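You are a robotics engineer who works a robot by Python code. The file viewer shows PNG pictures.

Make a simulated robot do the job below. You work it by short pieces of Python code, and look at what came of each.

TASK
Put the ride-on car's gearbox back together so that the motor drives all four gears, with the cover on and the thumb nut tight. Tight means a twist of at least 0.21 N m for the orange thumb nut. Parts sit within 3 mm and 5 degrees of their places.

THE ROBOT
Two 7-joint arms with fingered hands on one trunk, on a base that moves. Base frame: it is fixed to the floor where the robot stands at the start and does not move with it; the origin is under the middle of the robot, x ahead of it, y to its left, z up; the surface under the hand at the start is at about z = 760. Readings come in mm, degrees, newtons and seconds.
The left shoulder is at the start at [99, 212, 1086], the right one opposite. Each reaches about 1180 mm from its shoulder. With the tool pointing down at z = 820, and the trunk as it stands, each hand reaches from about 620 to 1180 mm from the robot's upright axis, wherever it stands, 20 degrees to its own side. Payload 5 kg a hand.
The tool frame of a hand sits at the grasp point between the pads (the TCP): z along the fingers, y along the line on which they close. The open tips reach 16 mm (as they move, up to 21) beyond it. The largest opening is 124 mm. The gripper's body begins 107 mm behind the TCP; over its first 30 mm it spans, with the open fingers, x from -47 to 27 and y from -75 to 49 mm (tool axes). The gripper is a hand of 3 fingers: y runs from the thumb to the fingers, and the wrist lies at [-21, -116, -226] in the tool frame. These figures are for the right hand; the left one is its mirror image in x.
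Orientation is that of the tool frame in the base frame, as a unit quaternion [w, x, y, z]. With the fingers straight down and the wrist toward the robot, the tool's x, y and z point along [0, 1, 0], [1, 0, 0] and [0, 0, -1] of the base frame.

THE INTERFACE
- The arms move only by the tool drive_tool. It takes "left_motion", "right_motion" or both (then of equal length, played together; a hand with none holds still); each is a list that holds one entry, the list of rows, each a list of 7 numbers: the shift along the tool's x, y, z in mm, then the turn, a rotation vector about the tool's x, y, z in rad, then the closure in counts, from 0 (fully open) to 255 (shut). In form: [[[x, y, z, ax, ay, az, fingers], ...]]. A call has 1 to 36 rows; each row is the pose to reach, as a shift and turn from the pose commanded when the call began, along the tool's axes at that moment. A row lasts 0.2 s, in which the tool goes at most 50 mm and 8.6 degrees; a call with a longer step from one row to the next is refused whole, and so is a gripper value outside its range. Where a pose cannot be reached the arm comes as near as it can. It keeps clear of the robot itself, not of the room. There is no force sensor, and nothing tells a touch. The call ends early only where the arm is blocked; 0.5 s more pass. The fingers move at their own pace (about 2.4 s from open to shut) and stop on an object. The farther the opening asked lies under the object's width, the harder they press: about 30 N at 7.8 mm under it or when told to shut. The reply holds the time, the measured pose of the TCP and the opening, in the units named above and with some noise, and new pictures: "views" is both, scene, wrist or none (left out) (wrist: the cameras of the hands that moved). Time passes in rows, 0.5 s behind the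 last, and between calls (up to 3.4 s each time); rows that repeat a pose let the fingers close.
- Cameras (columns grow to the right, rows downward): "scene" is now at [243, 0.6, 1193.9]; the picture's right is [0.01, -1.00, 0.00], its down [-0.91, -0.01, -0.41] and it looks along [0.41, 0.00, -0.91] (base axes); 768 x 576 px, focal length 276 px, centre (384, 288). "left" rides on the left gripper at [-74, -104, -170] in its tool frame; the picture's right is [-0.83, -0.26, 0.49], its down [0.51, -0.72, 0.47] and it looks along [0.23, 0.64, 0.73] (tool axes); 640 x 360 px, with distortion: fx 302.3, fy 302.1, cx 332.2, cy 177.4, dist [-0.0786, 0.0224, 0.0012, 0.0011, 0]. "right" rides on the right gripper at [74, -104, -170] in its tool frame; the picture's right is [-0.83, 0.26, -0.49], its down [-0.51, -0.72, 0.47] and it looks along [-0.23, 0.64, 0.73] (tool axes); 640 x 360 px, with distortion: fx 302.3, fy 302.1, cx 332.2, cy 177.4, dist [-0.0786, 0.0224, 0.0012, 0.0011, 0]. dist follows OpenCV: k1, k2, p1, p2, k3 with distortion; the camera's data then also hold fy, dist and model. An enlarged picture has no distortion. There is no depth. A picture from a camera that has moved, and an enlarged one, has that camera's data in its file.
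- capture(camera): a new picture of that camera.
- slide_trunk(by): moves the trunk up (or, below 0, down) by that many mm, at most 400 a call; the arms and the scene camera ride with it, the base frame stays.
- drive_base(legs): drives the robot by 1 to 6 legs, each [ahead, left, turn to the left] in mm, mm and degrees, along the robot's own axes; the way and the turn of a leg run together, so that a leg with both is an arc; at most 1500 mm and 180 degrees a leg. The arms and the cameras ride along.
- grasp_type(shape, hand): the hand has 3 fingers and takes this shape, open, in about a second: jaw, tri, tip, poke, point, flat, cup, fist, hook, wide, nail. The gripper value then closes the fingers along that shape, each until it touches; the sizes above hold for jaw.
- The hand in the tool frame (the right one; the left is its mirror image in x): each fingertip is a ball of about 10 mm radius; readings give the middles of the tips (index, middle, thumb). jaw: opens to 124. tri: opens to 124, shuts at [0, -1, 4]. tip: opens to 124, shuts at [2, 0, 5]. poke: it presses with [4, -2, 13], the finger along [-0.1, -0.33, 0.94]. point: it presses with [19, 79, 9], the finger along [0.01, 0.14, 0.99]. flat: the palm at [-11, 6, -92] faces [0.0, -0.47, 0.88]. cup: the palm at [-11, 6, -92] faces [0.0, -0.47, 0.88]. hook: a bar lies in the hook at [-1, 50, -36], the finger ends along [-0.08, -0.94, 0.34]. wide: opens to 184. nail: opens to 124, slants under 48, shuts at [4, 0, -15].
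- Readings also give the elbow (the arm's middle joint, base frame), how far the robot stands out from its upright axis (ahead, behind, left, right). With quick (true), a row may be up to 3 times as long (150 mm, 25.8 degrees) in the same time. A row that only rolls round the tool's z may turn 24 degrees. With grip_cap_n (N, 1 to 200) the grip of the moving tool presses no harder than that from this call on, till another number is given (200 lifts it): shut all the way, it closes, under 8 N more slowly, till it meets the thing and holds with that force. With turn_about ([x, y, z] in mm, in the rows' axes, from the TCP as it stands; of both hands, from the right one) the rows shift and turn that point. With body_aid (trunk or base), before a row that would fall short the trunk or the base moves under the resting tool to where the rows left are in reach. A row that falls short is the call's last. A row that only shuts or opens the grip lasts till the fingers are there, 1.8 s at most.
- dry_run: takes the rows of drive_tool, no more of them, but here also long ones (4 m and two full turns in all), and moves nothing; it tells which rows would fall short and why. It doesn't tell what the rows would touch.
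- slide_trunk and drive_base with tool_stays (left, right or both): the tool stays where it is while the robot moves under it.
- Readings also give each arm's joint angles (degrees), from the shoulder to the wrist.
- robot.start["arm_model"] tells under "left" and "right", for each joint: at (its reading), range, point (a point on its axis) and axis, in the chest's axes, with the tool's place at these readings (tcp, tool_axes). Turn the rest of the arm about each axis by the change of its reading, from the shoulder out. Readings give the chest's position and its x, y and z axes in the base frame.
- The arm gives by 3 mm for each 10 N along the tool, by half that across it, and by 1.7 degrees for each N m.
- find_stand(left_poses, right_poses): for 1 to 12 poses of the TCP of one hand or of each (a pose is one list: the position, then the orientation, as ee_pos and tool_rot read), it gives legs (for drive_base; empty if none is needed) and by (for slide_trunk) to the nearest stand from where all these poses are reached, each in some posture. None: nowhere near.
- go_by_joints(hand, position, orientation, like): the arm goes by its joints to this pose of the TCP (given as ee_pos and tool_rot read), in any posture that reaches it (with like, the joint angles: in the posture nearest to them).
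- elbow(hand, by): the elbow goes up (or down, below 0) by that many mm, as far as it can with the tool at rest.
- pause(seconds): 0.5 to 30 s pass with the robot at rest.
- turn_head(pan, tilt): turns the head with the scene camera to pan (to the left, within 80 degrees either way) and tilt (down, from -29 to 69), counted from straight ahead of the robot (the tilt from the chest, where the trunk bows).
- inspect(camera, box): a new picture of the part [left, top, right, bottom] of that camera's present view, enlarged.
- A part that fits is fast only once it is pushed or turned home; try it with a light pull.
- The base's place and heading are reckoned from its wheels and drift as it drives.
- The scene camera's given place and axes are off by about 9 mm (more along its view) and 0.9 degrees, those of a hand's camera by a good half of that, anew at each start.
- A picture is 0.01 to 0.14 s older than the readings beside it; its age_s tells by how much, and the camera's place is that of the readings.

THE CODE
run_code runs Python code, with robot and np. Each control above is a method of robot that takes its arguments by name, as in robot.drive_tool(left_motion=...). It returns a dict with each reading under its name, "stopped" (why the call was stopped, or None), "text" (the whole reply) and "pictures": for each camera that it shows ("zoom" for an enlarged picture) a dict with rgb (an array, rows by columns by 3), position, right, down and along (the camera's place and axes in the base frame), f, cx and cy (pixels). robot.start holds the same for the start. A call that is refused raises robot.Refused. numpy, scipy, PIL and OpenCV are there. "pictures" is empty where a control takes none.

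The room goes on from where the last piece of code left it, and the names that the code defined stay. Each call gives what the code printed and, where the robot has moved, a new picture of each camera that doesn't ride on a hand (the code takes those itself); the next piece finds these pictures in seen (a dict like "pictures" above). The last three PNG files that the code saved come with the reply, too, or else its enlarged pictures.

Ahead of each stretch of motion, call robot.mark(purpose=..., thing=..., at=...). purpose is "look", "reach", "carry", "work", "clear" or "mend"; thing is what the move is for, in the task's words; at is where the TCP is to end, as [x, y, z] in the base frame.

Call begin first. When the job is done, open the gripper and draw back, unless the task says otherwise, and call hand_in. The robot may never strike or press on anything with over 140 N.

Request:
begin()

```text
The code runs in /workdir/runs/start0.
clock: 0.0
left_ee_pos: [682.3, 72.2, 1091.7]
left_tool_rot: [0.001, 0.707, 0.707, 0.001]
left_finger_gap: 123.6
left_shape: jaw
left_fingertips: [[-9.0, 71.6, 4.3], [15.6, 71.8, 5.6], [-0.2, -72.0, 1.4]]
left_joint angles: [119.6, 33.3, -50.2, 118.2, 62.0, -115.2, 65.7]
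left_elbow: [515.8, 452.2, 1061.7]
right_ee_pos: [561.5, -428.4, 1100.1]
right_tool_rot: [-0.001, 0.707, 0.707, 0.0]
right_finger_gap: 123.7
right_shape: jaw
right_fingertips: [[8.8, 71.4, 4.3], [-16.0, 72.2, 4.5], [0.3, -72.3, 1.6]]
right_joint angles: [40.1, 93.1, 29.0, 125.8, 89.7, -85.1, 37.4]
right_elbow: [125.3, -686.0, 1133.7]
trunk travel left (down, up): [-275.0, 288.0]
robot x, y, heading: [2.3, -1.4, -0.3]
stands out: [778.0, 297.0, 544.0, 771.0]
chest position: [82.7, -1.1, 1096.7]
chest axes: [[0.8074, 0.0, -0.59], [0.0, 1.0, 0.0], [0.59, 0.0, 0.8074]]
head pan, tilt: [0.5, 65.7]
at 0 s; pictures: scene
```

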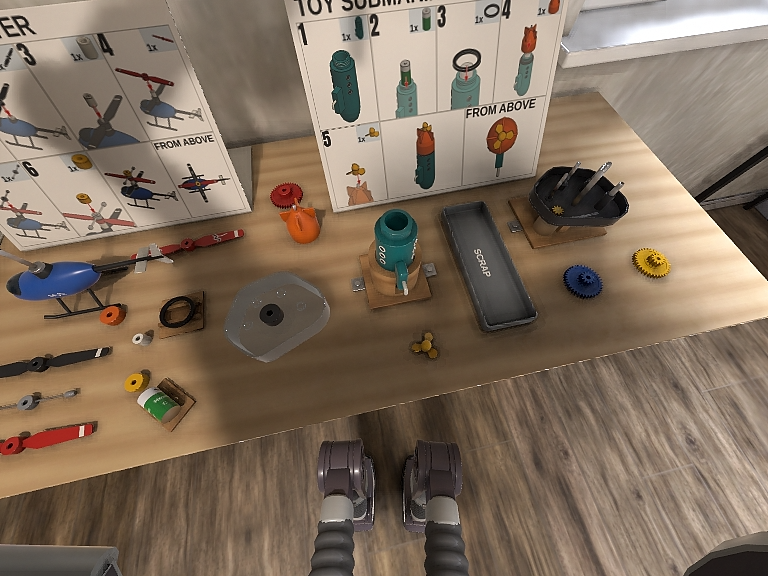

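```python
from PIL import Image
import cv2, json
print(robot.start.keys())
print(robot.start['text'])
s=robot.start['pictures']['scene']
print({k:v for k,v in s.items() if k!='rgb'})
def sv(p,name):
    Image.fromarray(p['rgb']).save(name)
r=robot.inspect(camera='scene',box=[490,140,690,320]); sv(r['pictures']['zoom'],'a.png'); print(r['text'])
r=robot.inspect(camera='scene',box=[200,160,360,380]); sv(r['pictures']['zoom'],'b.png')
r=robot.inspect(camera='scene',box=[0,230,230,460]); sv(r['pictures']['zoom'],'c.png')
print(robot.start['arm_model'])
```

```text
dict_keys(['stopped', 'text', 'clock', 'left_ee_pos', 'left_tool_rot', 'left_finger_gap', 'left_shape', 'left_fingertips', 'left_joint angles', 'left_elbow', 'right_ee_pos', 'right_tool_rot', 'right_finger_gap', 'right_shape', 'right_fingertips', 'right_joint angles', 'right_elbow', 'trunk travel left (down, up)', 'robot x, y, heading', 'stands out', 'chest position', 'chest axes', 'head pan, tilt', 'pictures', 'arm_model'])
clock: 0.0
left_ee_pos: [682.3, 72.2, 1091.7]
left_tool_rot: [0.001, 0.707, 0.707, 0.001]
left_finger_gap: 123.6
left_shape: jaw
left_fingertips: [[-9.0, 71.6, 4.3], [15.6, 71.8, 5.6], [-0.2, -72.0, 1.4]]
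left_joint angles: [119.6, 33.3, -50.2, 118.2, 62.0, -115.2, 65.7]
left_elbow: [515.8, 452.2, 1061.7]
right_ee_pos: [561.5, -428.4, 1100.1]
right_tool_rot: [-0.001, 0.707, 0.707, 0.0]
right_finger_gap: 123.7
right_shape: jaw
right_fingertips: [[8.8, 71.4, 4.3], [-16.0, 72.2, 4.5], [0.3, -72.3, 1.6]]
right_joint angles: [40.1, 93.1, 29.0, 125.8, 89.7, -85.1, 37.4]
right_elbow: [125.3, -686.0, 1133.7]
trunk travel left (down, up): [-275.0, 288.0]
robot x, y, heading: [2.3, -1.4, -0.3]
stands out: [778.0, 297.0, 544.0, 771.0]
chest position: [82.7, -1.1, 1096.7]
chest axes: [[0.8074, 0.0, -0.59], [0.0, 1.0, 0.0], [0.59, 0.0, 0.8074]]
head pan, tilt: [0.5, 65.7]
{'position': array([2.4300e+02, 6.0000e-01, 1.1939e+03]), 'right': array([ 0.0091, -1.    ,  0.    ]), 'down': array([-0.9111, -0.0083, -0.4121]), 'along': array([ 0.4121,  0.0037, -0.9111]), 'f': 275.6, 'cx': 384.0, 'cy': 288.0, 'age_s': 0.109}
3.20 times; it has an f, cx and cy of its own
{'left': {'at': [119.57, 33.33, -50.16, 118.25, 61.97, -115.17, 65.75], 'range': [[-66.0, 170.0], [-23.0, 147.0], [-147.0, 147.0], [2.0, 144.0], [-164.0, 164.0], [-115.0, 115.0], [-172.0, 172.0]], 'point': [[20.0, 127.9, 0.0], [20.0, 211.7, 0.0], [124.3, 290.6, 59.2], [369.4, 451.6, 224.8], [351.0, 341.5, 318.5], [261.2, 93.6, 462.4], [313.8, 93.7, 446.4]], 'axis': [[0.0, -1.0, 0.0], [-0.4936, 0.0, 0.8697], [-0.7266, -0.5495, -0.4124], [0.6852, -0.5352, -0.4941], [0.2992, 0.8252, -0.4791], [-0.2642, -0.4108, -0.8726], [-0.9571, -0.0001, 0.2898]], 'slides': [False, False, False, False, False, False, False], 'tcp': [487.7, 72.3, 348.6], 'tool_axes': [[-0.0002, 1.0, -0.0001], [0.8074, 0.0002, 0.59], [0.59, 0.0, -0.8074]]}, 'right': {'at': [40.08, 93.15, 28.95, 125.79, 89.7, -85.07, 37.42], 'range': [[-66.0, 170.0], [-23.0, 147.0], [-147.0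, 147.0], [2.0, 144.0], [-164.0, 164.0], [-115.0, 115.0], [-172.0, 172.0]], 'point': [[20.0, -128.0, 0.0], [20.0, -211.7, 0.0], [14.9, -355.0, 6.0], [15.9, -688.5, 53.6], [66.4, -631.4, 177.9], [159.9, -449.6, 397.9], [212.5, -449.6, 382.0]], 'axis': [[0.0, -1.0, 0.0], [-0.7651, 0.0, -0.6439], [-0.0354, -0.9985, 0.042], [-0.933, 0.048, 0.3568], [0.3113, 0.6055, 0.7325], [0.176, -0.7942, 0.5817], [0.9572, 0.0, -0.2895]], 'slides': [False, False, False, False, False, False, False], 'tcp': [386.5, -428.3, 284.2], 'tool_axes': [[-0.0001, 1.0, -0.0001], [0.8073, 0.0001, 0.5902], [0.5902, -0.0001, -0.8073]]}}
at 0 s; pictures: a.png, b.png, c.png
```

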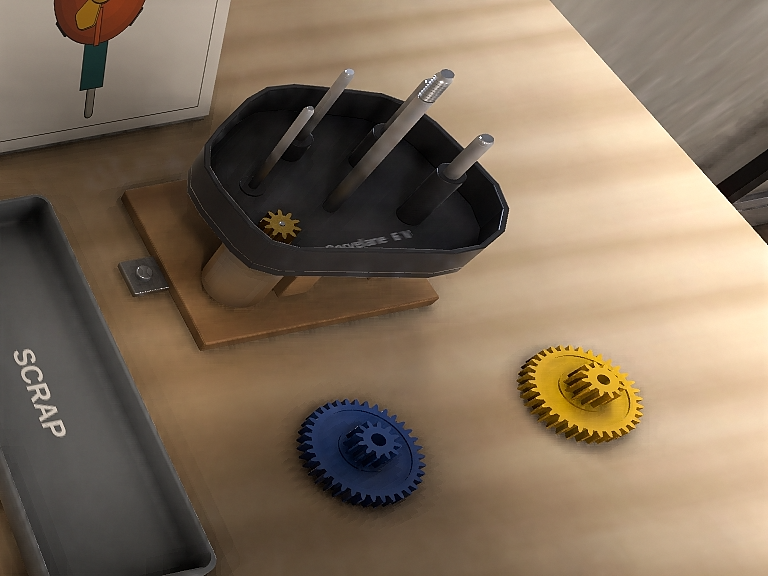

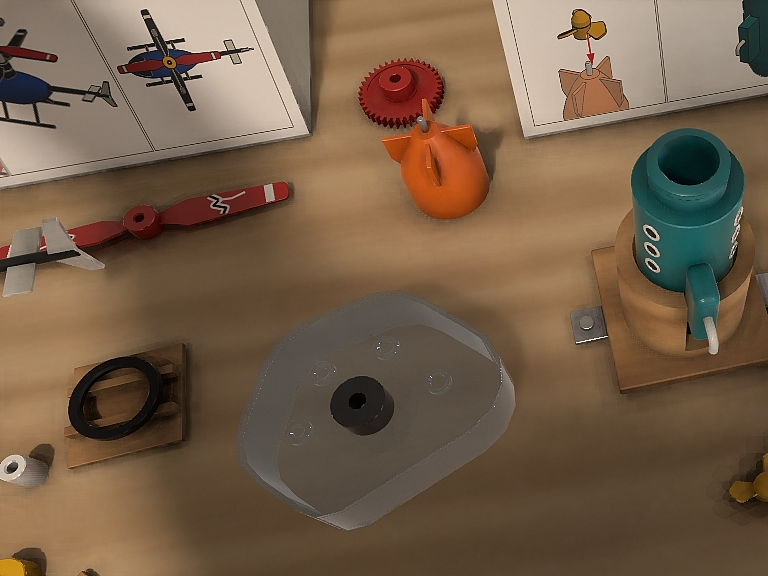

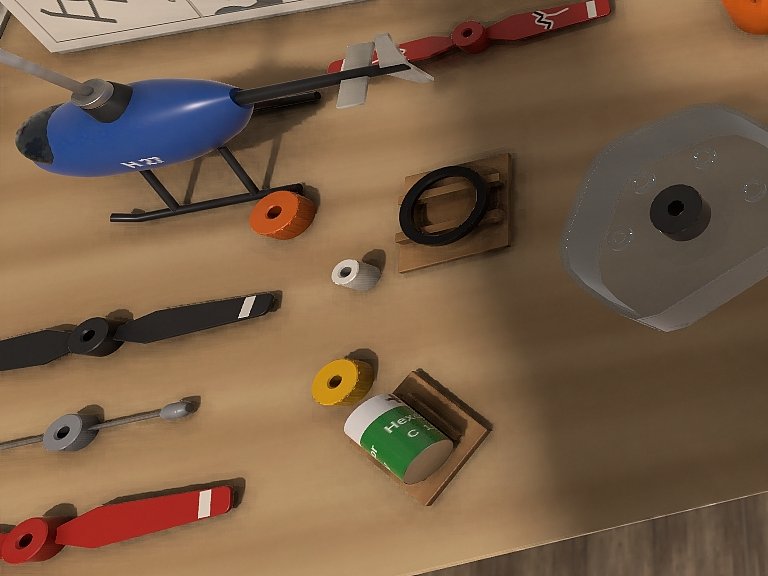

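```python
r=robot.inspect(camera='scene',box=[515,150,643,246]); sv(r['pictures']['zoom'],'a.png'); Z0=r['pictures']['zoom']
r=robot.capture(camera='left'); sv(r['pictures']['left'],'b.png'); L0=r['pictures']['left']
r=robot.capture(camera='right'); sv(r['pictures']['right'],'c.png'); R0=r['pictures']['right']
print({k:v for k,v in R0.items() if k!='rgb'})
print({k:v for k,v in Z0.items() if k!='rgb'})
```

```text
{'position': array([ 458.2, -355.6, 1270.3]), 'right': array([ 0.2625, -0.8302,  0.4919]), 'down': array([-0.721 , -0.5075, -0.4719]), 'along': array([ 0.6413, -0.2308, -0.7317]), 'f': 302.3, 'cx': 332.2, 'cy': 177.4, 'fy': 302.1, 'dist': array([-0.0786,  0.0224,  0.0012,  0.0011,  0.    ]), 'model': 'radial', 'age_s': 0.091}
{'position': array([2.4300e+02, 6.0000e-01, 1.1939e+03]), 'right': array([ 0.0091, -1.    ,  0.    ]), 'down': array([-0.9111, -0.0083, -0.4121]), 'along': array([ 0.4121,  0.0037, -0.9111]), 'f': 1653.7, 'cx': -786.0, 'cy': 828.0, 'age_s': 0.109}
at 0 s; pictures: a.png, b.png, c.png
```

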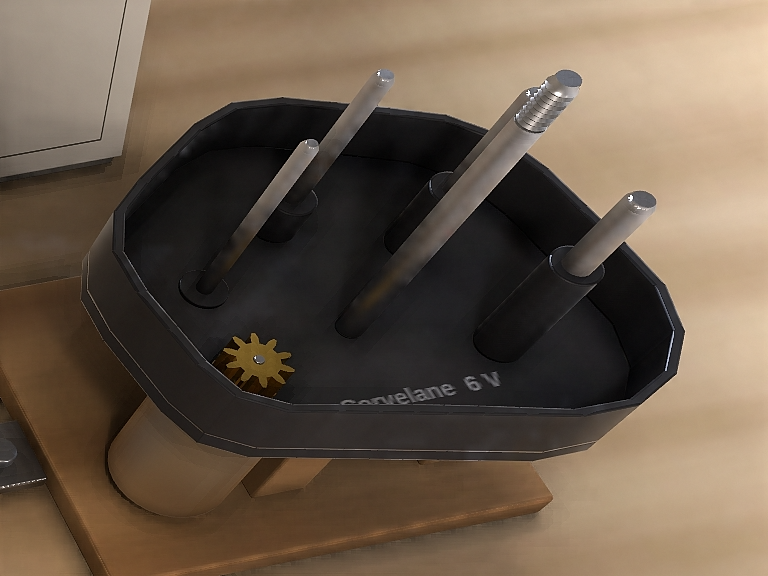

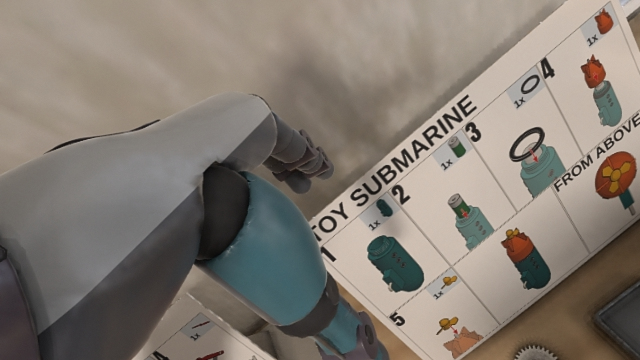

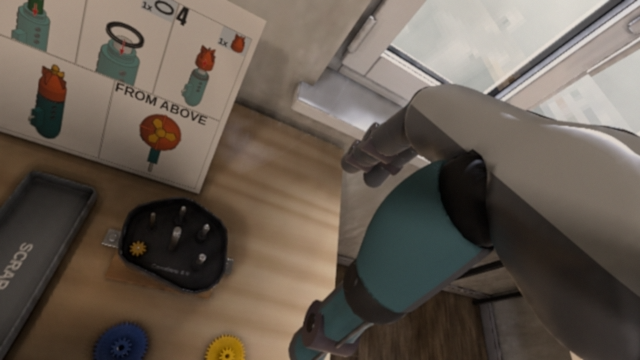

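```python
r=robot.inspect(camera='left',box=[480,280,622,360]); sv(r['pictures']['zoom'],'a.png'); ZL=r['pictures']['zoom']
r=robot.inspect(camera='right',box=[90,185,260,300]); sv(r['pictures']['zoom'],'b.png'); ZR=r['pictures']['zoom']
r=robot.inspect(camera='scene',box=[335,180,463,276]); sv(r['pictures']['zoom'],'c.png'); 
for p in (L0,ZL,ZR): print({k:v for k,v in p.items() if k!='rgb'}, p['rgb'].shape)
```

```text
{'position': array([ 579.6,   -2. , 1263.5]), 'right': array([-0.2646, -0.8301, -0.4909]), 'down': array([-0.721 ,  0.5084, -0.471 ]), 'along': array([ 0.6404,  0.2293, -0.733 ]), 'f': 302.3, 'cx': 332.2, 'cy': 177.4, 'fy': 302.1, 'dist': array([-0.0786,  0.0224,  0.0012,  0.0011,  0.    ]), 'model': 'radial', 'age_s': 0.085} (360, 640, 3)
{'position': array([ 579.6,   -2. , 1263.5]), 'right': array([-0.2646, -0.8301, -0.4909]), 'down': array([-0.721 ,  0.5084, -0.471 ]), 'along': array([ 0.6404,  0.2293, -0.733 ]), 'f': 1211.8, 'cx': -602.5, 'cy': -421.5, 'age_s': 0.085} (358, 640, 3)
{'position': array([ 458.2, -355.6, 1270.3]), 'right': array([ 0.2625, -0.8302,  0.4919]), 'down': array([-0.721 , -0.5075, -0.4719]), 'along': array([ 0.6413, -0.2308, -0.7317]), 'f': 890.0, 'cx': 803.9, 'cy': -22.4, 'age_s': 0.091} (358, 640, 3)
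at 0 s; pictures: a.png, b.png, c.png
```

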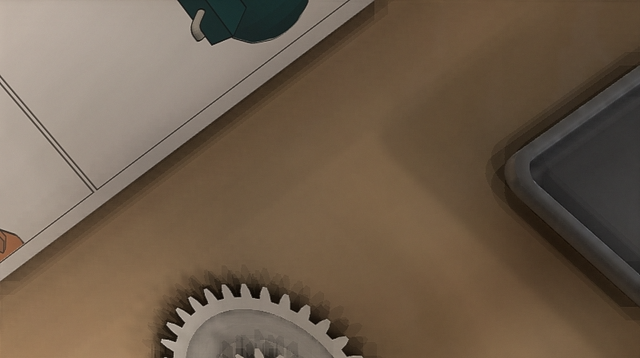

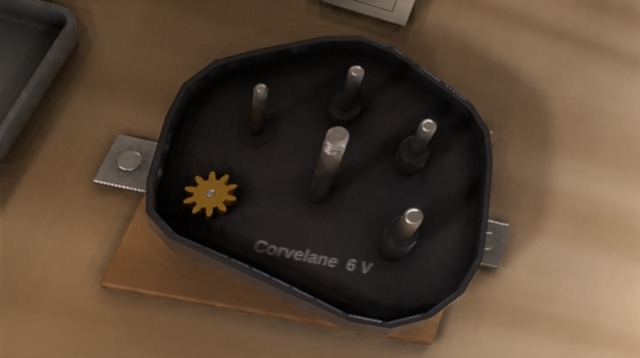

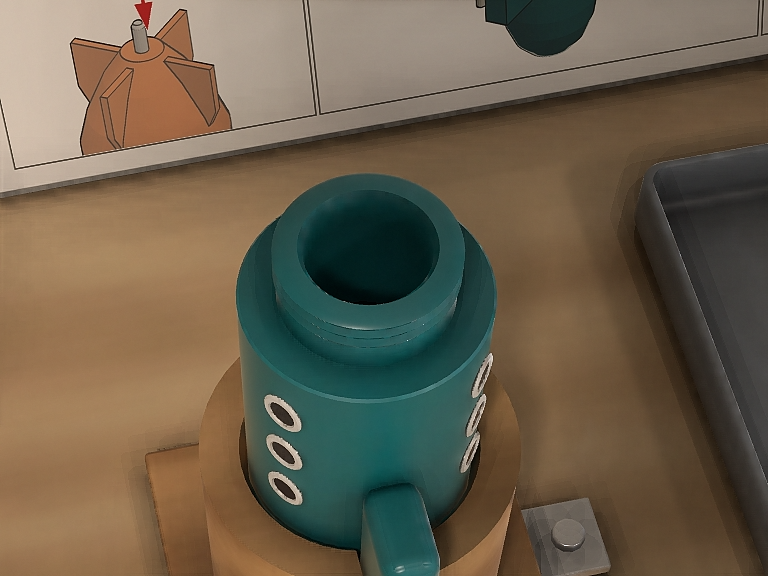

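```python
np.set_printoptions(precision=1,suppress=True,linewidth=160)
def ray(p,u,v):
    if 'dist' in p and p.get('dist') is not None:
        K=np.array([[p['f'],0,p['cx']],[0,p.get('fy',p['f']),p['cy']],[0,0,1.]])
        x,y=cv2.undistortPoints(np.array([[[u,v]]],float),K,np.array(p['dist'],float))[0,0]
    else:
        x,y=(u-p['cx'])/p['f'],(v-p['cy'])/p['f']
    d=x*np.array(p['right'])+y*np.array(p['down'])+np.array(p['along'])
    return np.array(p['position'],float),d/np.linalg.norm(d)
def onz(p,u,v,z):
    o,d=ray(p,u,v); return o+d*(z-o[2])/d[2]
def tri(*obs):
    A=np.zeros((3,3));b=np.zeros(3);rs=[]
    for p,u,v in obs:
        o,d=ray(p,u,v);M=np.eye(3)-np.outer(d,d);A+=M;b+=M@o;rs.append((o,M))
    X=np.linalg.solve(A,b)
    return X,[round(float(np.linalg.norm(M@(X-o))),1) for o,M in rs]
def proj(p,X):
    X=np.atleast_2d(np.array(X,float))-p['position']
    c=np.stack([X@p['right'],X@p['down'],X@p['along']],1)
    if 'dist' in p and p.get('dist') is not None:
        K=np.array([[p['f'],0,p['cx']],[0,p.get('fy',p['f']),p['cy']],[0,0,1.]])
        return cv2.projectPoints(c,np.zeros(3),np.zeros(3),K,np.array(p['dist'],float))[0][:,0]
    return np.stack([p['f']*c[:,0]/c[:,2]+p['cx'],p['f']*c[:,1]/c[:,2]+p['cy']],1)
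S0=robot.start['pictures']['scene']
pairs={'A1top':((310,145),(261,88)),'A2top':((385,76),(356,71)),'A3top':((532,94),(428,125)),'A4top':((642,200),(413,215)),'stud':((568,78),(337,135)),'pinion':((258,359),(210,193)),
'A1base':((204,287),(255,133)),'A4shoulder':((578,266),(403,232)),'A2sh':((296,203),(346,102)),'studbase':((352,322),(320,194))}
for k,(a,b) in pairs.items(): print(k,tri((Z0,*a),(ZR,*b)))
for k,uv in {'red':(286,195),'blue':(582,282),'yellow':(651,263),'cover':(271,317),'nut':(112,315),'sub top':(396,220),'sub base':(396,280),'nose':(303,228)}.items(): print(k,onz(S0,*uv,765))
print('white',onz(ZL,262,375,768))
for uv in [(0,497),(768,312),(595,92),(250,146),(335,211),(535,174),(251,210),(20,250)]: print(uv,onz(S0,*uv,760))
```

```text
A1top (array([ 594.8, -282. ,  873.2]), [6.7, 6.7])
A2top (array([ 618.8, -307.9,  874.4]), [6.7, 6.7])
A3top (array([ 612.2, -345.1,  874.2]), [6.5, 6.5])
A4top (array([ 574.5, -359.9,  875. ]), [7.2, 7.2])
stud (array([ 580., -320.,  907.]), [6.0, 6.0])
pinion (array([ 561.3, -284.4,  829.2]), [7.3, 7.3])
A1base (array([ 594.2, -282.1,  821.1]), [6.8, 6.8])
A4shoulder (array([ 573.5, -360. ,  852.4]), [7.2, 7.2])
A2sh (array([ 619.1, -308.2,  831.6]), [9.1, 9.1])
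studbase (array([ 581.5, -320.5,  821.9]), [7.6, 7.6])
red [640.9 201.8 765. ]
blue [ 451.5 -339.1  765. ]
yellow [ 490.2 -472.8  765. ]
cover [383.4 186.1 765. ]
nut [384.5 446.8 765. ]
sub top [580.7 -19.4 765. ]
sub base [452.4 -18.3 765. ]
nose [560.4 156.9 765. ]
white [571.7 -12.2 768. ]
(0, 497) [139.6 493.8 760. ]
(768, 312) [ 401.3 -636.4  760. ]
(595, 92) [ 992.1 -530.2  760. ]
(250, 146) [787.6 307.5 760. ]
(335, 211) [605.5 100.8 760. ]
(535, 174) [ 708.1 -316.2  760. ]
(251, 210) [606.5 267.5 760. ]
(20, 250) [510.  673.9 760. ]
at 0 s; pictures: none, as the robot has not moved
```

```python
def zoom(cam,u,v,w=None):
    if cam=='scene':
        w=w or 128; h=w*0.75; W,H=768,576
    else:
        w=w or 107; h=w*360/640; W,H=640,360
    l=min(max(u-w/2,0),W-w); t=min(max(v-h/2,0),H-h)
    return robot.inspect(camera=cam,box=[int(round(l)),int(round(t)),int(round(l+w)),int(round(t+h))])['pictures']['zoom']
Zb=zoom('scene',582,282,64); sv(Zb,'a.png')
Zy=zoom('scene',651,263,64); sv(Zy,'b.png')
Zr=zoom('scene',287,195,64); sv(Zr,'c.png')
print(Zb['f'],Zb['rgb'].shape)
```

```text
3307.3 (576, 768, 3)
at 0 s; pictures: a.png, b.png, c.png
```

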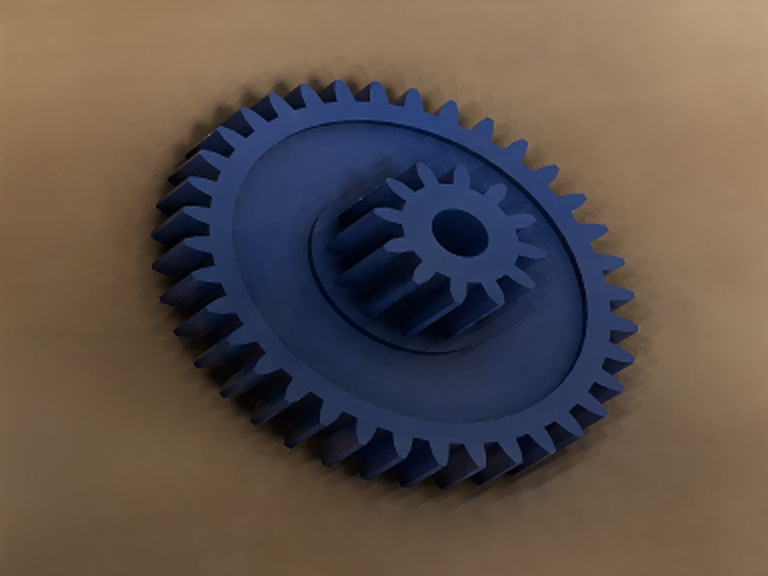

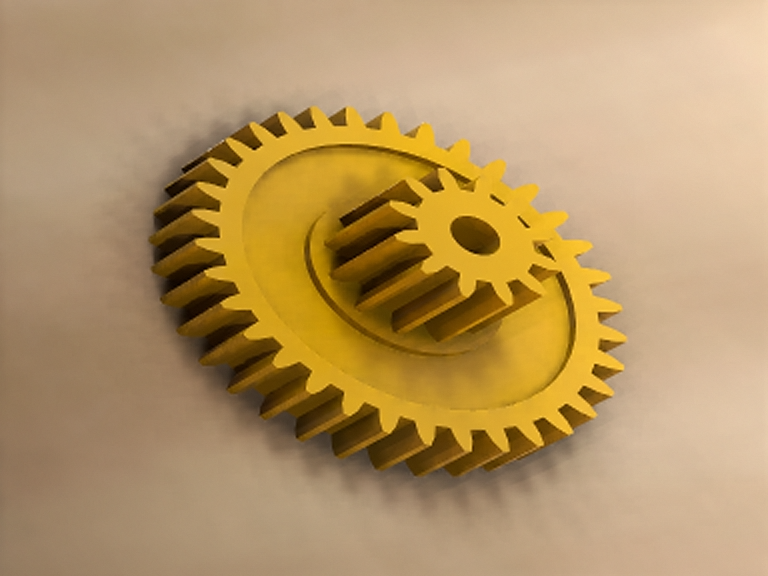

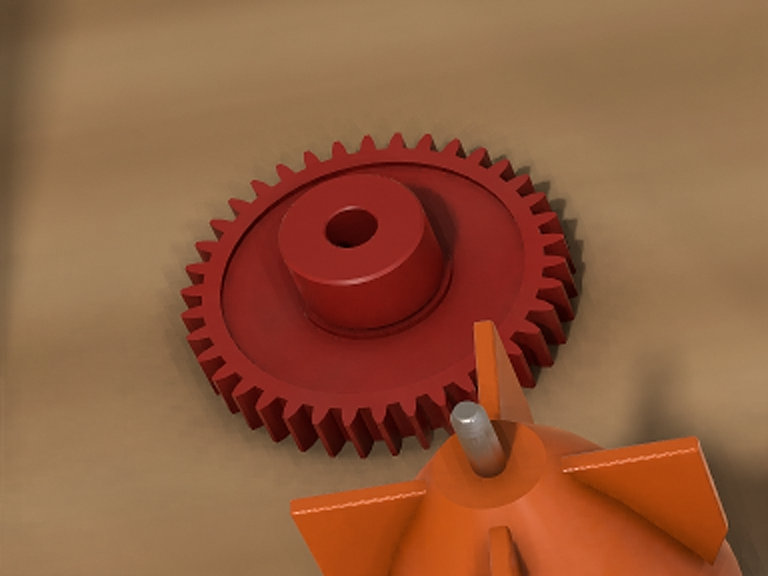

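```python
def rect(p,c,z,half=40,ppm=8):
    n=int(2*half*ppm)
    jj,ii=np.meshgrid(np.arange(n),np.arange(n))
    X=np.stack([c[0]+half-(ii+.5)/ppm, c[1]+half-(jj+.5)/ppm, np.full(ii.shape,float(z))],-1).reshape(-1,3)
    uv=proj(p,X).reshape(n,n,2).astype(np.float32)
    return cv2.remap(p['rgb'],uv[...,0],uv[...,1],cv2.INTER_CUBIC)
def grid(im,half,ppm,step=10):
    im=im.copy()
    for k in np.arange(-half,half+1,step):
        q=int((k+half)*ppm)
        cv2.line(im,(q,0),(q,12),(255,255,255),1);cv2.line(im,(0,q),(12,q),(255,255,255),1)
    return im
cb=onz(Zb,408,272,768); cy=onz(Zy,405,278,768); cr=onz(Zr,375,280,768)
print(cb,cy,cr)
ims=[rect(Zb,cb,768,36,7),rect(Zy,cy,768,36,7),rect(Zr,cr,768,36,7)]
Image.fromarray(np.hstack([grid(i,35,7,5) for i in ims])).save('a.png')
for Z,c,uv in ((Zb,cb,(460,233)),(Zy,cy,(475,235)),(Zr,cr,(351,228))):
    for z in (776,780,784,788): print(z,onz(Z,*uv,z)-c)
```

```text
[ 452.6 -340.9  768. ] [ 490.2 -473.2  768. ] [639.9 200.1 768. ]
776 [ 2.3 -2.7  8. ]
780 [ 0.2  0.6 12. ]
784 [-1.8  3.9 16. ]
788 [-3.8  7.2 20. ]
776 [ 2.7 -4.1  8. ]
780 [ 0.3  0.5 12. ]
784 [-2.1  5.  16. ]
788 [-4.5  9.6 20. ]
776 [3.6 1.9 8. ]
780 [-0.2  0.  12. ]
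784 [-4.  -1.9 16. ]
788 [-7.9 -3.8 20. ]
at 0 s; pictures: a.png
```

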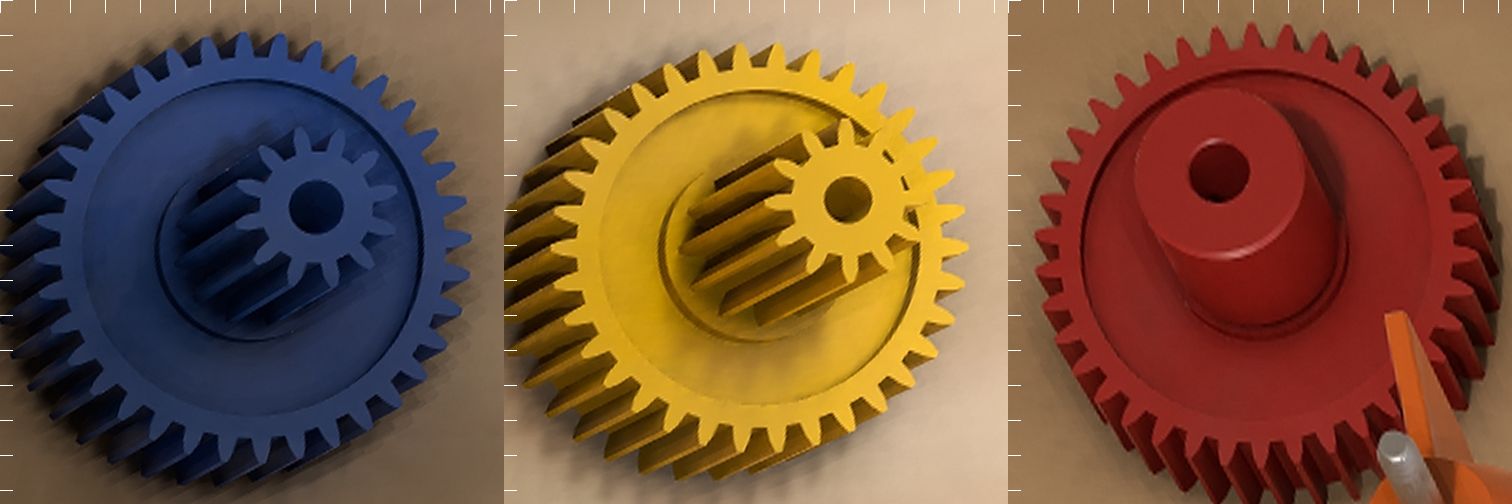

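```python
from scipy.spatial.transform import Rotation as Rot
from scipy.optimize import least_squares
AM=robot.start['arm_model']
def Rq(q): return Rot.from_quat([q[1],q[2],q[3],q[0]]).as_matrix()
def qR(R):
    q=Rot.from_matrix(R).as_quat(); return [float(q[3]),float(q[0]),float(q[1]),float(q[2])]
R_down=np.array([[0,1,0],[1,0,0],[0,0,-1.]]).T
def Rz(d): return Rot.from_euler('z',d,degrees=True).as_matrix()
def Ryaw(psi): return Rz(psi)@R_down
def rodr(a,t):
    K=np.array([[0,-a[2],a[1]],[a[2],0,-a[0]],[-a[1],a[0],0]]);return np.eye(3)+np.sin(t)*K+(1-np.cos(t))*K@K
ARM={h:dict(at=np.array(AM[h]['at']),rng=np.array(AM[h]['range']),P=np.array(AM[h]['point']),A=np.array(AM[h]['axis'])/np.linalg.norm(AM[h]['axis'],axis=1)[:,None],tcp=np.array(AM[h]['tcp']),T=np.array(AM[h]['tool_axes']).T) for h in AM}
def fk(h,q,CP,CR):
    a=ARM[h];R=CR.copy();t=CP.copy();ps=[];ax=[]
    for i in range(7):
        ps.append(R@a['P'][i]+t);ax.append(R@a['A'][i])
        Ri=rodr(a['A'][i],np.radians(q[i]-a['at'][i]))
        t=t+R@(a['P'][i]-Ri@a['P'][i]);R=R@Ri
    return R@a['tcp']+t,R@a['T'],np.array(ps),np.array(ax)
CP0=np.array(robot.start['chest position']);CR0=np.array(robot.start['chest axes']).T
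for h in ARM: print(fk(h,ARM[h]['at'],CP0,CR0)[:3])
def ik(h,p,R,q0,CP,CR,m=4,it=80):
    a=ARM[h];q=np.array(q0,float);lo=a['rng'][:,0]+m;hi=a['rng'][:,1]-m;mid=(lo+hi)/2;half=(hi-lo)/2
    q=np.clip(q,lo,hi)
    for k in range(it):
        x,Rc,ps,ax=fk(h,q,CP,CR)
        e=np.r_[p-x,300*Rot.from_matrix(R@Rc.T).as_rotvec()]
        if np.linalg.norm(e)<0.3 and k>8: return q,True
        J=np.vstack([np.cross(ax,x-ps).T,300*ax.T])
        act=np.ones(7)
        for _ in range(3):
            Jw=J*act;Ji=Jw.T@np.linalg.inv(Jw@Jw.T+100*np.eye(6))
            n=-0.1*((q-mid)/half)**5*act*(k<it-15)
            dq=np.degrees(Ji@e+(np.eye(7)-Ji@Jw)@n)
            bad=((q>=hi)&(dq>0))|((q<=lo)&(dq<0))
            if not bad.any(): break
            act[bad]=0
        dq*=min(1,12/max(abs(dq).max(),1e-9));q=np.clip(q+dq,lo,hi)
    return q,np.linalg.norm(e)<1
T={'box':(590,-320,860),'blue':(452,-340,778),'yellow':(490,-473,778),'white':(572,-12,778),'red':(640,200,778),'cover':(383,186,800),'nut':(384,447,770)}
def chest(bx,by,bh=0): return Rz(bh)@CP0+np.array([bx,by,0]),Rz(bh)@CR0
def yawmap(h,p,CP,CR):
    out={}
    for sg in (1,-1):
        q=ARM['right']['at'].copy()
        if h=='left': q=np.array([60,60,-30,110,70,-90,60.])
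        for psi in np.arange(0,181,15)*sg:
            q2,ok=ik(h,np.array(p,float),Ryaw(psi),q,CP,CR,it=50);out[psi]=ok
            q=q2
    return ''.join(('#' if out[k] else '.')+('|' if k in(-15,0) else '') for k in sorted(out))
for b in [(0,0),(-200,0),(-330,0)]:
    print(b)
    for k,p in T.items(): print('%7s'%k,'L',yawmap('left',p,*chest(*b)),'  R',yawmap('right',p,*chest(*b)))
```

```text
(array([ 682.1,   71.2, 1090.4]), array([[-0.,  1., -0.],
       [ 1.,  0.,  0.],
       [ 0.,  0., -1.]]), array([[  98.8,  126.8, 1084.9],
       [  98.8,  210.6, 1084.9],
       [ 218. ,  289.5, 1071.2],
       [ 513.6,  450.5, 1060.3],
       [ 554. ,  340.4, 1146.8],
       [ 566.4,   92.5, 1315.9],
       [ 599.4,   92.6, 1272. ]]))
(array([ 562.4, -429.4, 1098.1]), array([[-0.,  1.,  0.],
       [ 1.,  0., -0.],
       [-0.,  0., -1.]]), array([[  98.8, -129.1, 1084.9],
       [  98.8, -212.8, 1084.9],
       [  98.3, -356.1, 1092.8],
       [ 127.2, -689.6, 1130.6],
       [ 241.3, -632.5, 1201.2],
       [ 446.6, -450.7, 1323.6],
       [ 479.7, -450.7, 1279.8]]))
(0, 0)
    box L ############|#|####........   R .....#######|#|############
   blue L ############|#|#...........   R ............|.|...#########
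 yellow L ...########.|.|............   R .....##.....|#|############
  white L ############|#|####........   R ............|#|#########...
    red L ############|#|######......   R ............|.|............
  cover L ####........|.|............   R ............|.|............
    nut L ##########..|.|............   R ............|.|............
(-200, 0)
    box L ...#########|#|###.........   R ....########|#|###########.
   blue L .###########|#|###.........   R .....#######|#|############
 yellow L .....######.|.|............   R ...#########|#|############
  white L ############|#|#######.....   R ............|.|#####.......
    red L ############|#|#########...   R ............|.|............
  cover L ############|.|.####.......   R ............|.|............
    nut L ############|#|#######.....   R ............|.|............
(-330, 0)
    box L .......#####|#|#...........   R ........####|#|######......
   blue L ....########|#|##..........   R ....########|#|############
 yellow L ............|.|............   R ..##########|#|##########..
  white L ...#########|#|########....   R ............|.|............
    red L ......######|#|########....   R ............|.|............
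  cover L ############|#|######......   R ............|.|............
    nut L ############|#|########....   R ............|.|............
at 0 s; pictures: none, as the robot has not moved
```

```python
def pose(p,psi): return [float(x) for x in p]+qR(Ryaw(psi))
Lp=[pose(T['white'],-80),pose(T['box'],-60),pose(T['box'],0),pose(T['red'],-30),pose(T['cover'],0),pose(T['nut'],0),pose((590,-320,980),-60)]
Rp=[pose(T['blue'],20),pose(T['yellow'],20),pose(T['box'],0),pose(T['box'],60)]
r=robot.find_stand(left_poses=Lp,right_poses=Rp); print(r['text'])
r=robot.inspect(camera='scene',box=[0,376,267,576]); sv(r['pictures']['zoom'],'a.png')
r=robot.inspect(camera='scene',box=[501,376,768,576]); sv(r['pictures']['zoom'],'b.png')
Zc=zoom('scene',277,317,128); sv(Zc,'c.png')
for uv in [(117,548),(688,575),(768,535)]:
    print(uv,[onz(S0,*uv,z) for z in (0,450,750)])
```

```text
legs: [[-75.0, 0.0, 0.0]]
by: 200.0
(117, 548) [array([-176. ,  886.6,    0. ]), array([-18.1, 552.7, 450. ]), array([ 87.2, 330. , 750. ])]
(688, 575) [array([-226.1, -986.4,    0. ]), array([ -49.3, -614.4,  450. ]), array([  68.6, -366.4,  750. ])]
(768, 535) [array([ -122.3, -1302. ,     0. ]), array([  15.4, -811.1,  450. ]), array([ 107.2, -483.7,  750. ])]
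at 0 s; pictures: scene, a.png, b.png, c.png
```

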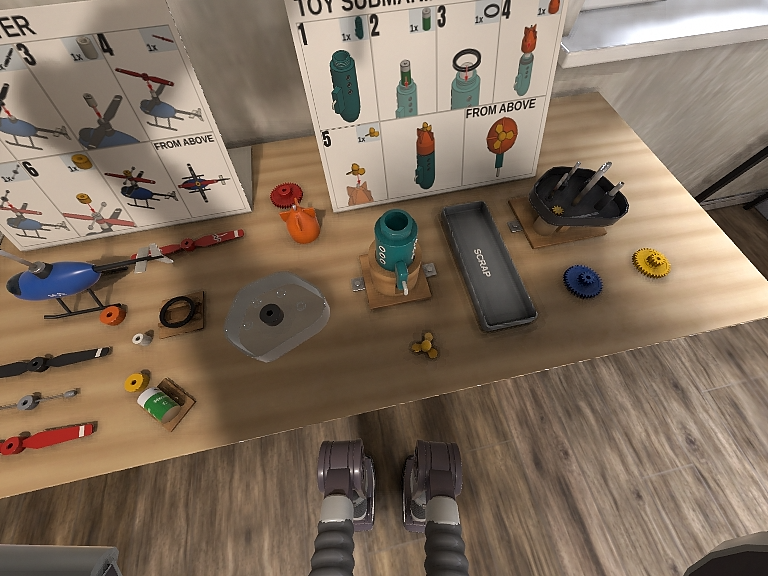

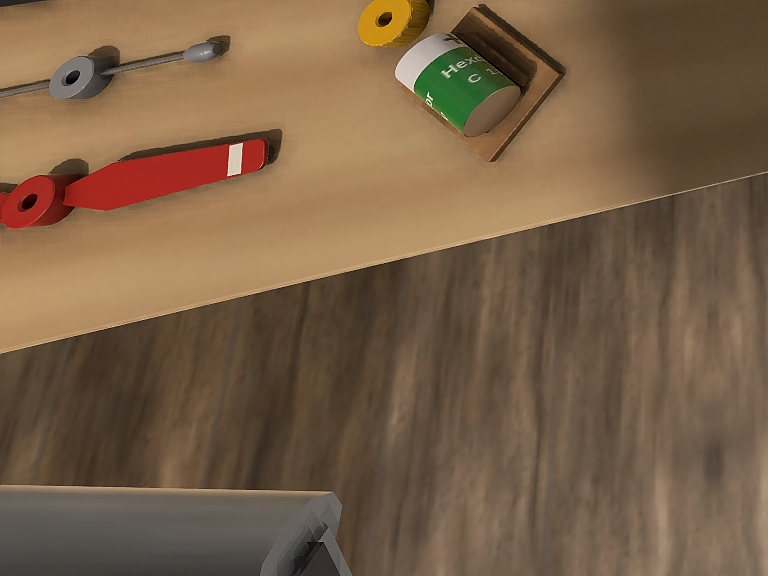

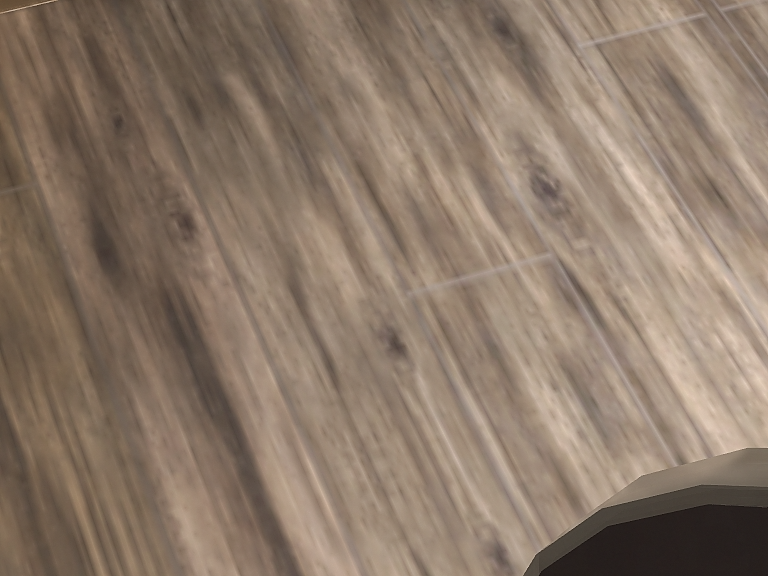

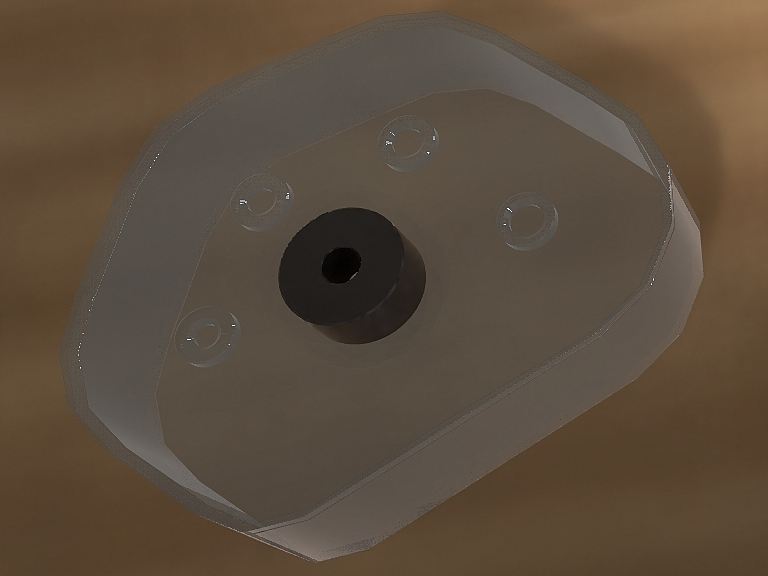

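```python
Zn=zoom('scene',112,300,128); sv(Zn,'a.png')
Znose=zoom('scene',295,210,128)
Zsub=zoom('scene',396,255,160)
ZR6=zoom('right',175,242,128); sv(ZR6,'b.png')
ST=dict(robot.start)
def cur(h,st=None):
    st=st or ST
    return np.array(st[h+'_ee_pos'],float),Rq(st[h+'_tool_rot'])
def rowto(p0,R0,p,R,c):
    return [float(x) for x in R0.T@(np.array(p,float)-p0)]+[float(x) for x in Rot.from_matrix(R0.T@R).as_rotvec()]+[float(c)]
def dry(h,wps,shift=(0,0,0)):
    p0,R0_=cur(h)
    rows=[rowto(p0,R0_,np.array(p)+shift,Ryaw(psi),100) for p,psi in wps]
    r=robot.dry_run(**{h+'_motion':[rows]}); print(h,r['text'])
sh=np.array([220,0,0])
dry('left',[((560,40,1000),-77),((572,-12,783),-77),((572,-12,980),-77),((595,-282,960),-60),((595,-282,850),-60),((580,-320,910),-120),((580,-320,910),-30),((580,-320,910),30)],sh)
dry('left',[((560,150,1000),-10),((640,200,783),-10),((600,200,950),-10),((383,186,900),-20),((383,186,800),-20),((384,447,900),-77),((384,447,773),-77)],sh)
dry('right',[((490,-473,783),20),((490,-473,950),20),((619,-308,950),20),((619,-308,850),-30),((619,-308,850),60),((452,-340,900),20),((452,-340,783),20)],sh)
```

```text
left every row is in reach
left fingertips at the last pose, as now bent (base frame): [[865.0, -292.0, 906.0], [854.0, -270.0, 905.0], [737.0, -356.0, 908.0]]
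left every row is in reach
left fingertips at the last pose, as now bent (base frame): [[610.0, 376.0, 769.0], [635.0, 381.0, 768.0], [587.0, 517.0, 771.0]]
right every row is in reach
right fingertips at the last pose, as now bent (base frame): [[737.0, -308.0, 778.0], [747.0, -331.0, 778.0], [606.0, -365.0, 780.0]]
at 0 s; pictures: scene, a.png, b.png
```

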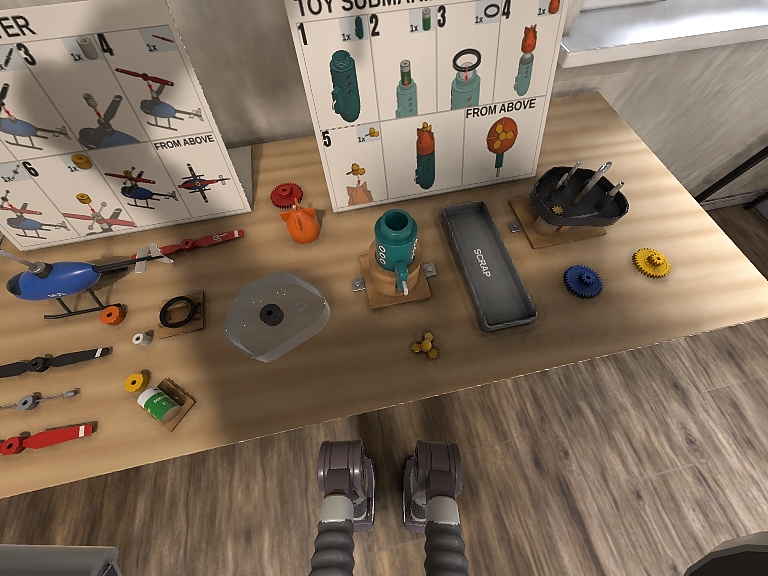

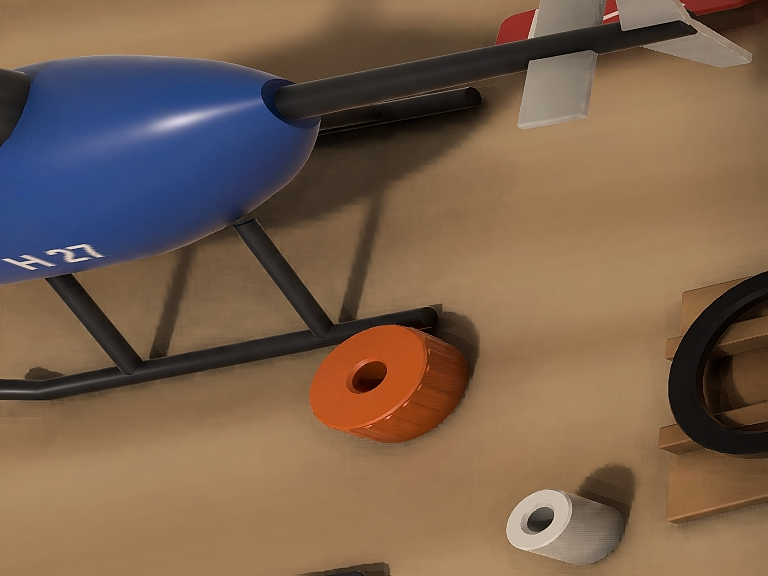

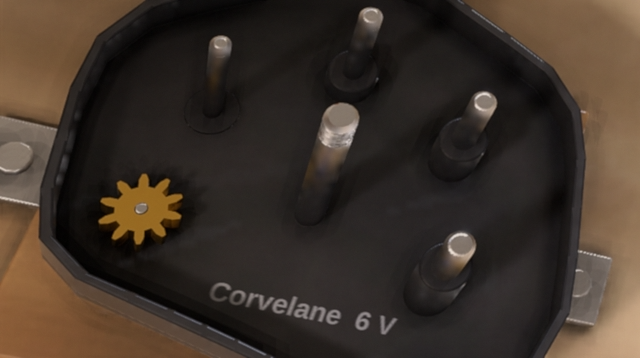

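```python
def upd(r):
    for k,v in r.items():
        if k not in('pictures',): ST[k]=v
    return r
robot.mark(purpose='reach',thing='white gear',at=[462,72,1092])
r=upd(robot.drive_base(legs=[[-220,0,0]])); print(r['text'])
S1=r['pictures']['scene']
r=upd(robot.grasp_type(shape='tri',hand='left')); print(r['text'])
L1=robot.capture(camera='left')['pictures']['left']; sv(L1,'a.png')
R1=robot.capture(camera='right')['pictures']['right']; sv(R1,'b.png')
```

```text
clock: 2.3
left_ee_pos: [468.4, 75.2, 1090.5]
left_tool_rot: [0.001, 0.706, 0.708, 0.001]
left_finger_gap: 123.6
left_shape: jaw
left_fingertips: [[-9.0, 71.6, 4.3], [15.6, 71.8, 5.6], [-0.2, -72.0, 1.4]]
left_joint angles: [119.6, 33.3, -50.2, 118.3, 62.0, -115.2, 65.8]
left_elbow: [297.2, 454.6, 1062.1]
right_ee_pos: [350.0, -425.0, 1098.2]
right_tool_rot: [-0.001, 0.707, 0.708, 0.0]
right_finger_gap: 123.6
right_shape: jaw
right_fingertips: [[8.8, 71.4, 4.3], [-16.0, 72.2, 4.5], [0.3, -72.3, 1.6]]
right_joint angles: [40.1, 93.1, 29.0, 125.8, 89.7, -85.1, 37.4]
right_elbow: [-85.9, -684.4, 1133.8]
trunk travel left (down, up): [-275.0, 289.0]
robot x, y, heading: [-213.4, 0.3, 0.1]
stands out: [779.0, 297.0, 544.0, 772.0]
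chest position: [-130.6, 1.4, 1097.6]
chest axes: [[0.8069, 0.0019, -0.5907], [-0.0024, 1.0, 0.0001], [0.5907, 0.0014, 0.8069]]
head pan, tilt: [0.5, 65.7]
clock: 3.2
left_ee_pos: [466.9, 75.4, 1090.9]
left_tool_rot: [0.001, 0.706, 0.708, 0.001]
left_finger_gap: 122.4
left_shape: tri
left_fingertips: [[-12.0, 71.0, 3.7], [13.0, 72.0, 5.3], [-0.2, -72.0, 1.4]]
left_joint angles: [119.6, 33.3, -50.2, 118.2, 62.0, -115.2, 65.7]
left_elbow: [297.2, 454.6, 1062.1]
right_ee_pos: [348.8, -426.0, 1099.4]
right_tool_rot: [-0.001, 0.707, 0.708, 0.0]
right_finger_gap: 123.6
right_shape: jaw
right_fingertips: [[8.8, 71.4, 4.3], [-16.0, 72.2, 4.5], [0.3, -72.3, 1.6]]
right_joint angles: [40.1, 93.1, 29.0, 125.8, 89.7, -85.1, 37.4]
right_elbow: [-85.9, -684.4, 1133.8]
trunk travel left (down, up): [-275.0, 289.0]
robot x, y, heading: [-213.5, 0.3, 0.1]
stands out: [778.0, 297.0, 544.0, 771.0]
chest position: [-131.1, 0.9, 1098.4]
chest axes: [[0.8074, 0.0019, -0.59], [-0.0023, 1.0, 0.0], [0.59, 0.0014, 0.8074]]
head pan, tilt: [0.5, 65.7]
at 3 s; pictures: scene, a.png, b.png
```

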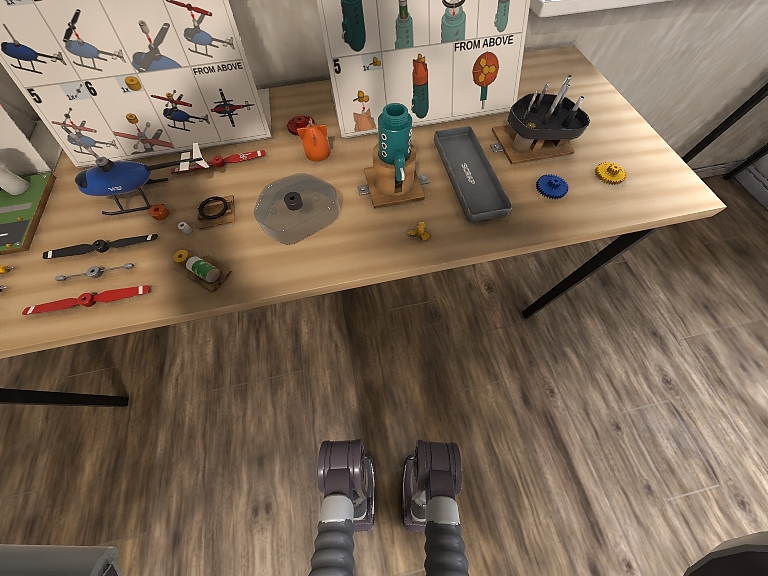

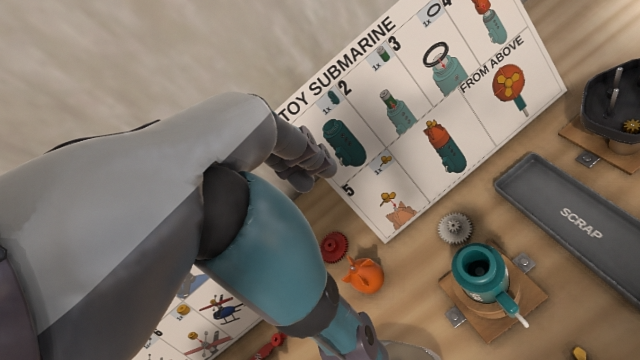

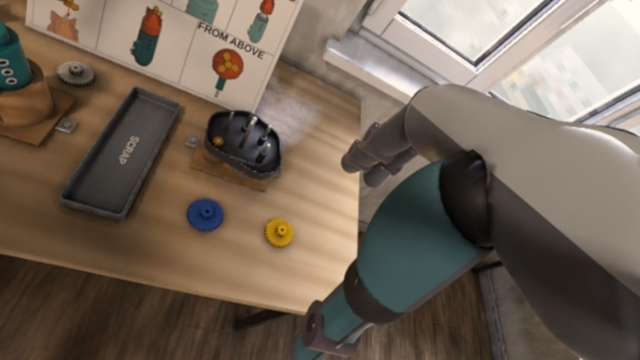

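```python
np.set_printoptions(precision=2,suppress=True,linewidth=160)
for cam in ('left','scene'):
    for i in range(5):
        r=robot.capture(camera=cam);p=r['pictures'][cam];print(cam,p['position'],p['along']*1000,p['age_s'])
print(r['text'], r.keys())
W_L1=zoom('left',455,228); sv(W_L1,'a.png')
W_R1=zoom('right',76,73); sv(W_R1,'b.png')
B_S1=zoom('scene',545,115); sv(B_S1,'c.png')
```

```text
left [ 363.8    0.1 1262.6] [ 640.9  232.3 -731.6] 0.097
left [ 363.8    0.1 1262.6] [ 640.9  232.3 -731.6] 0.097
left [ 363.8    0.1 1262.6] [ 640.9  232.3 -731.6] 0.097
left [ 363.8    0.1 1262.6] [ 640.9  232.3 -731.6] 0.097
left [ 363.8    0.1 1262.6] [ 640.9  232.3 -731.6] 0.097
scene [  28.2    2.1 1193.9] [ 412.1    4.7 -911.1] 0.088
scene [  28.2    2.1 1193.9] [ 412.1    4.7 -911.1] 0.088
scene [  28.2    2.1 1193.9] [ 412.1    4.7 -911.1] 0.088
scene [  28.2    2.1 1193.9] [ 412.1    4.7 -911.1] 0.088
scene [  28.2    2.1 1193.9] [ 412.1    4.7 -911.1] 0.088
taken dict_keys(['stopped', 'text', 'taken', 'pictures'])
at 3 s; pictures: a.png, b.png, c.png
```

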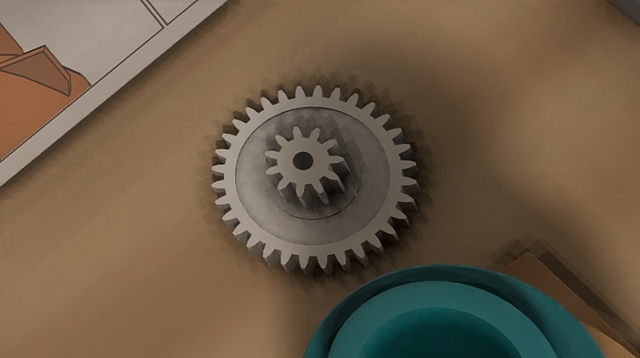

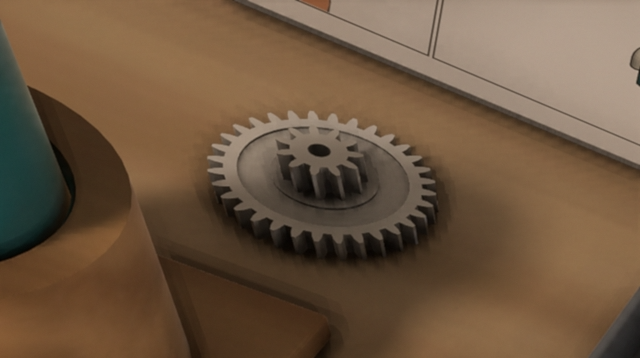

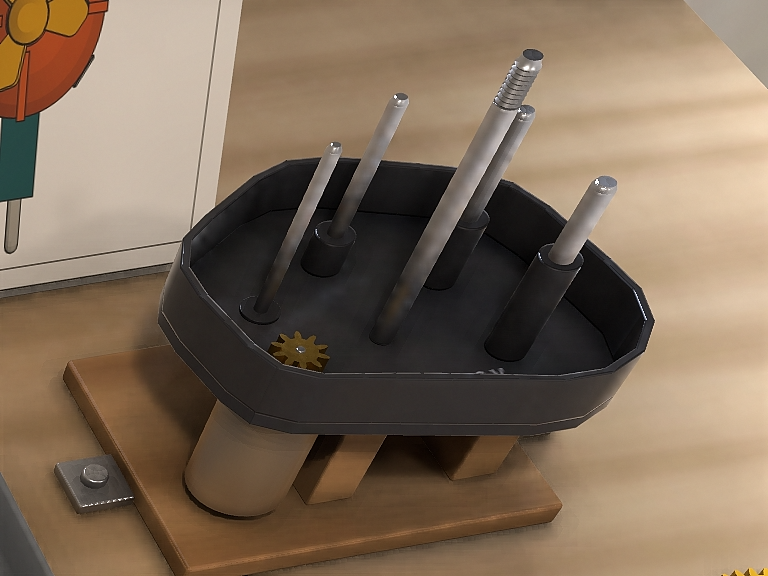

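```python
B_R1=zoom('right',243,143); sv(B_R1,'a.png')
G_R1=zoom('right',243,222,128); sv(G_R1,'b.png')
B_L1=zoom('left',600,115,107); sv(B_L1,'c.png')
```

```text
at 3 s; pictures: a.png, b.png, c.png
```

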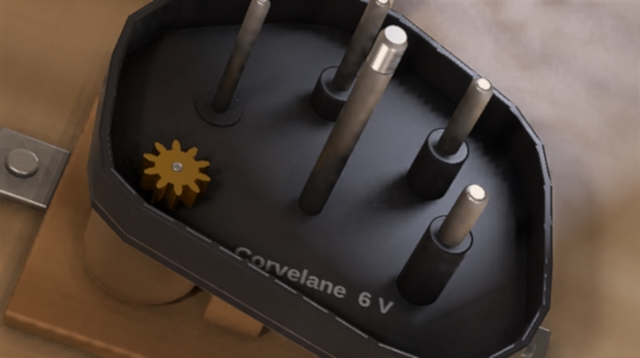

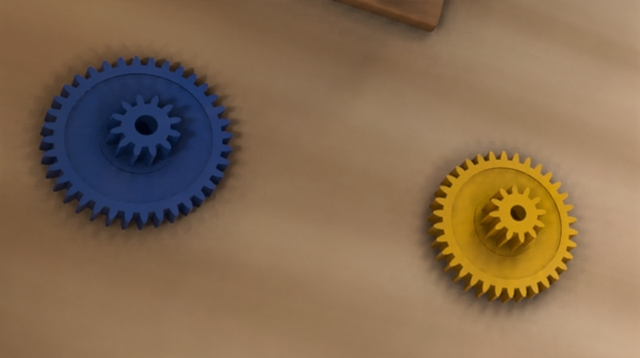

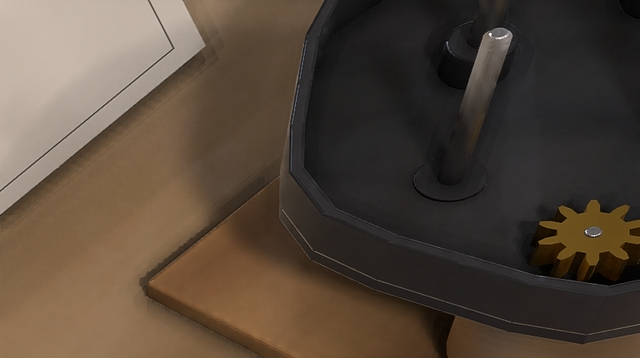

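```python
G_S1=zoom('scene',582,178,128); sv(G_S1,'a.png')
U_S1=zoom('scene',396,155,150); sv(U_S1,'b.png')
N_S1=zoom('scene',300,165,150); sv(N_S1,'c.png')
```

```text
at 3 s; pictures: a.png, b.png, c.png
```

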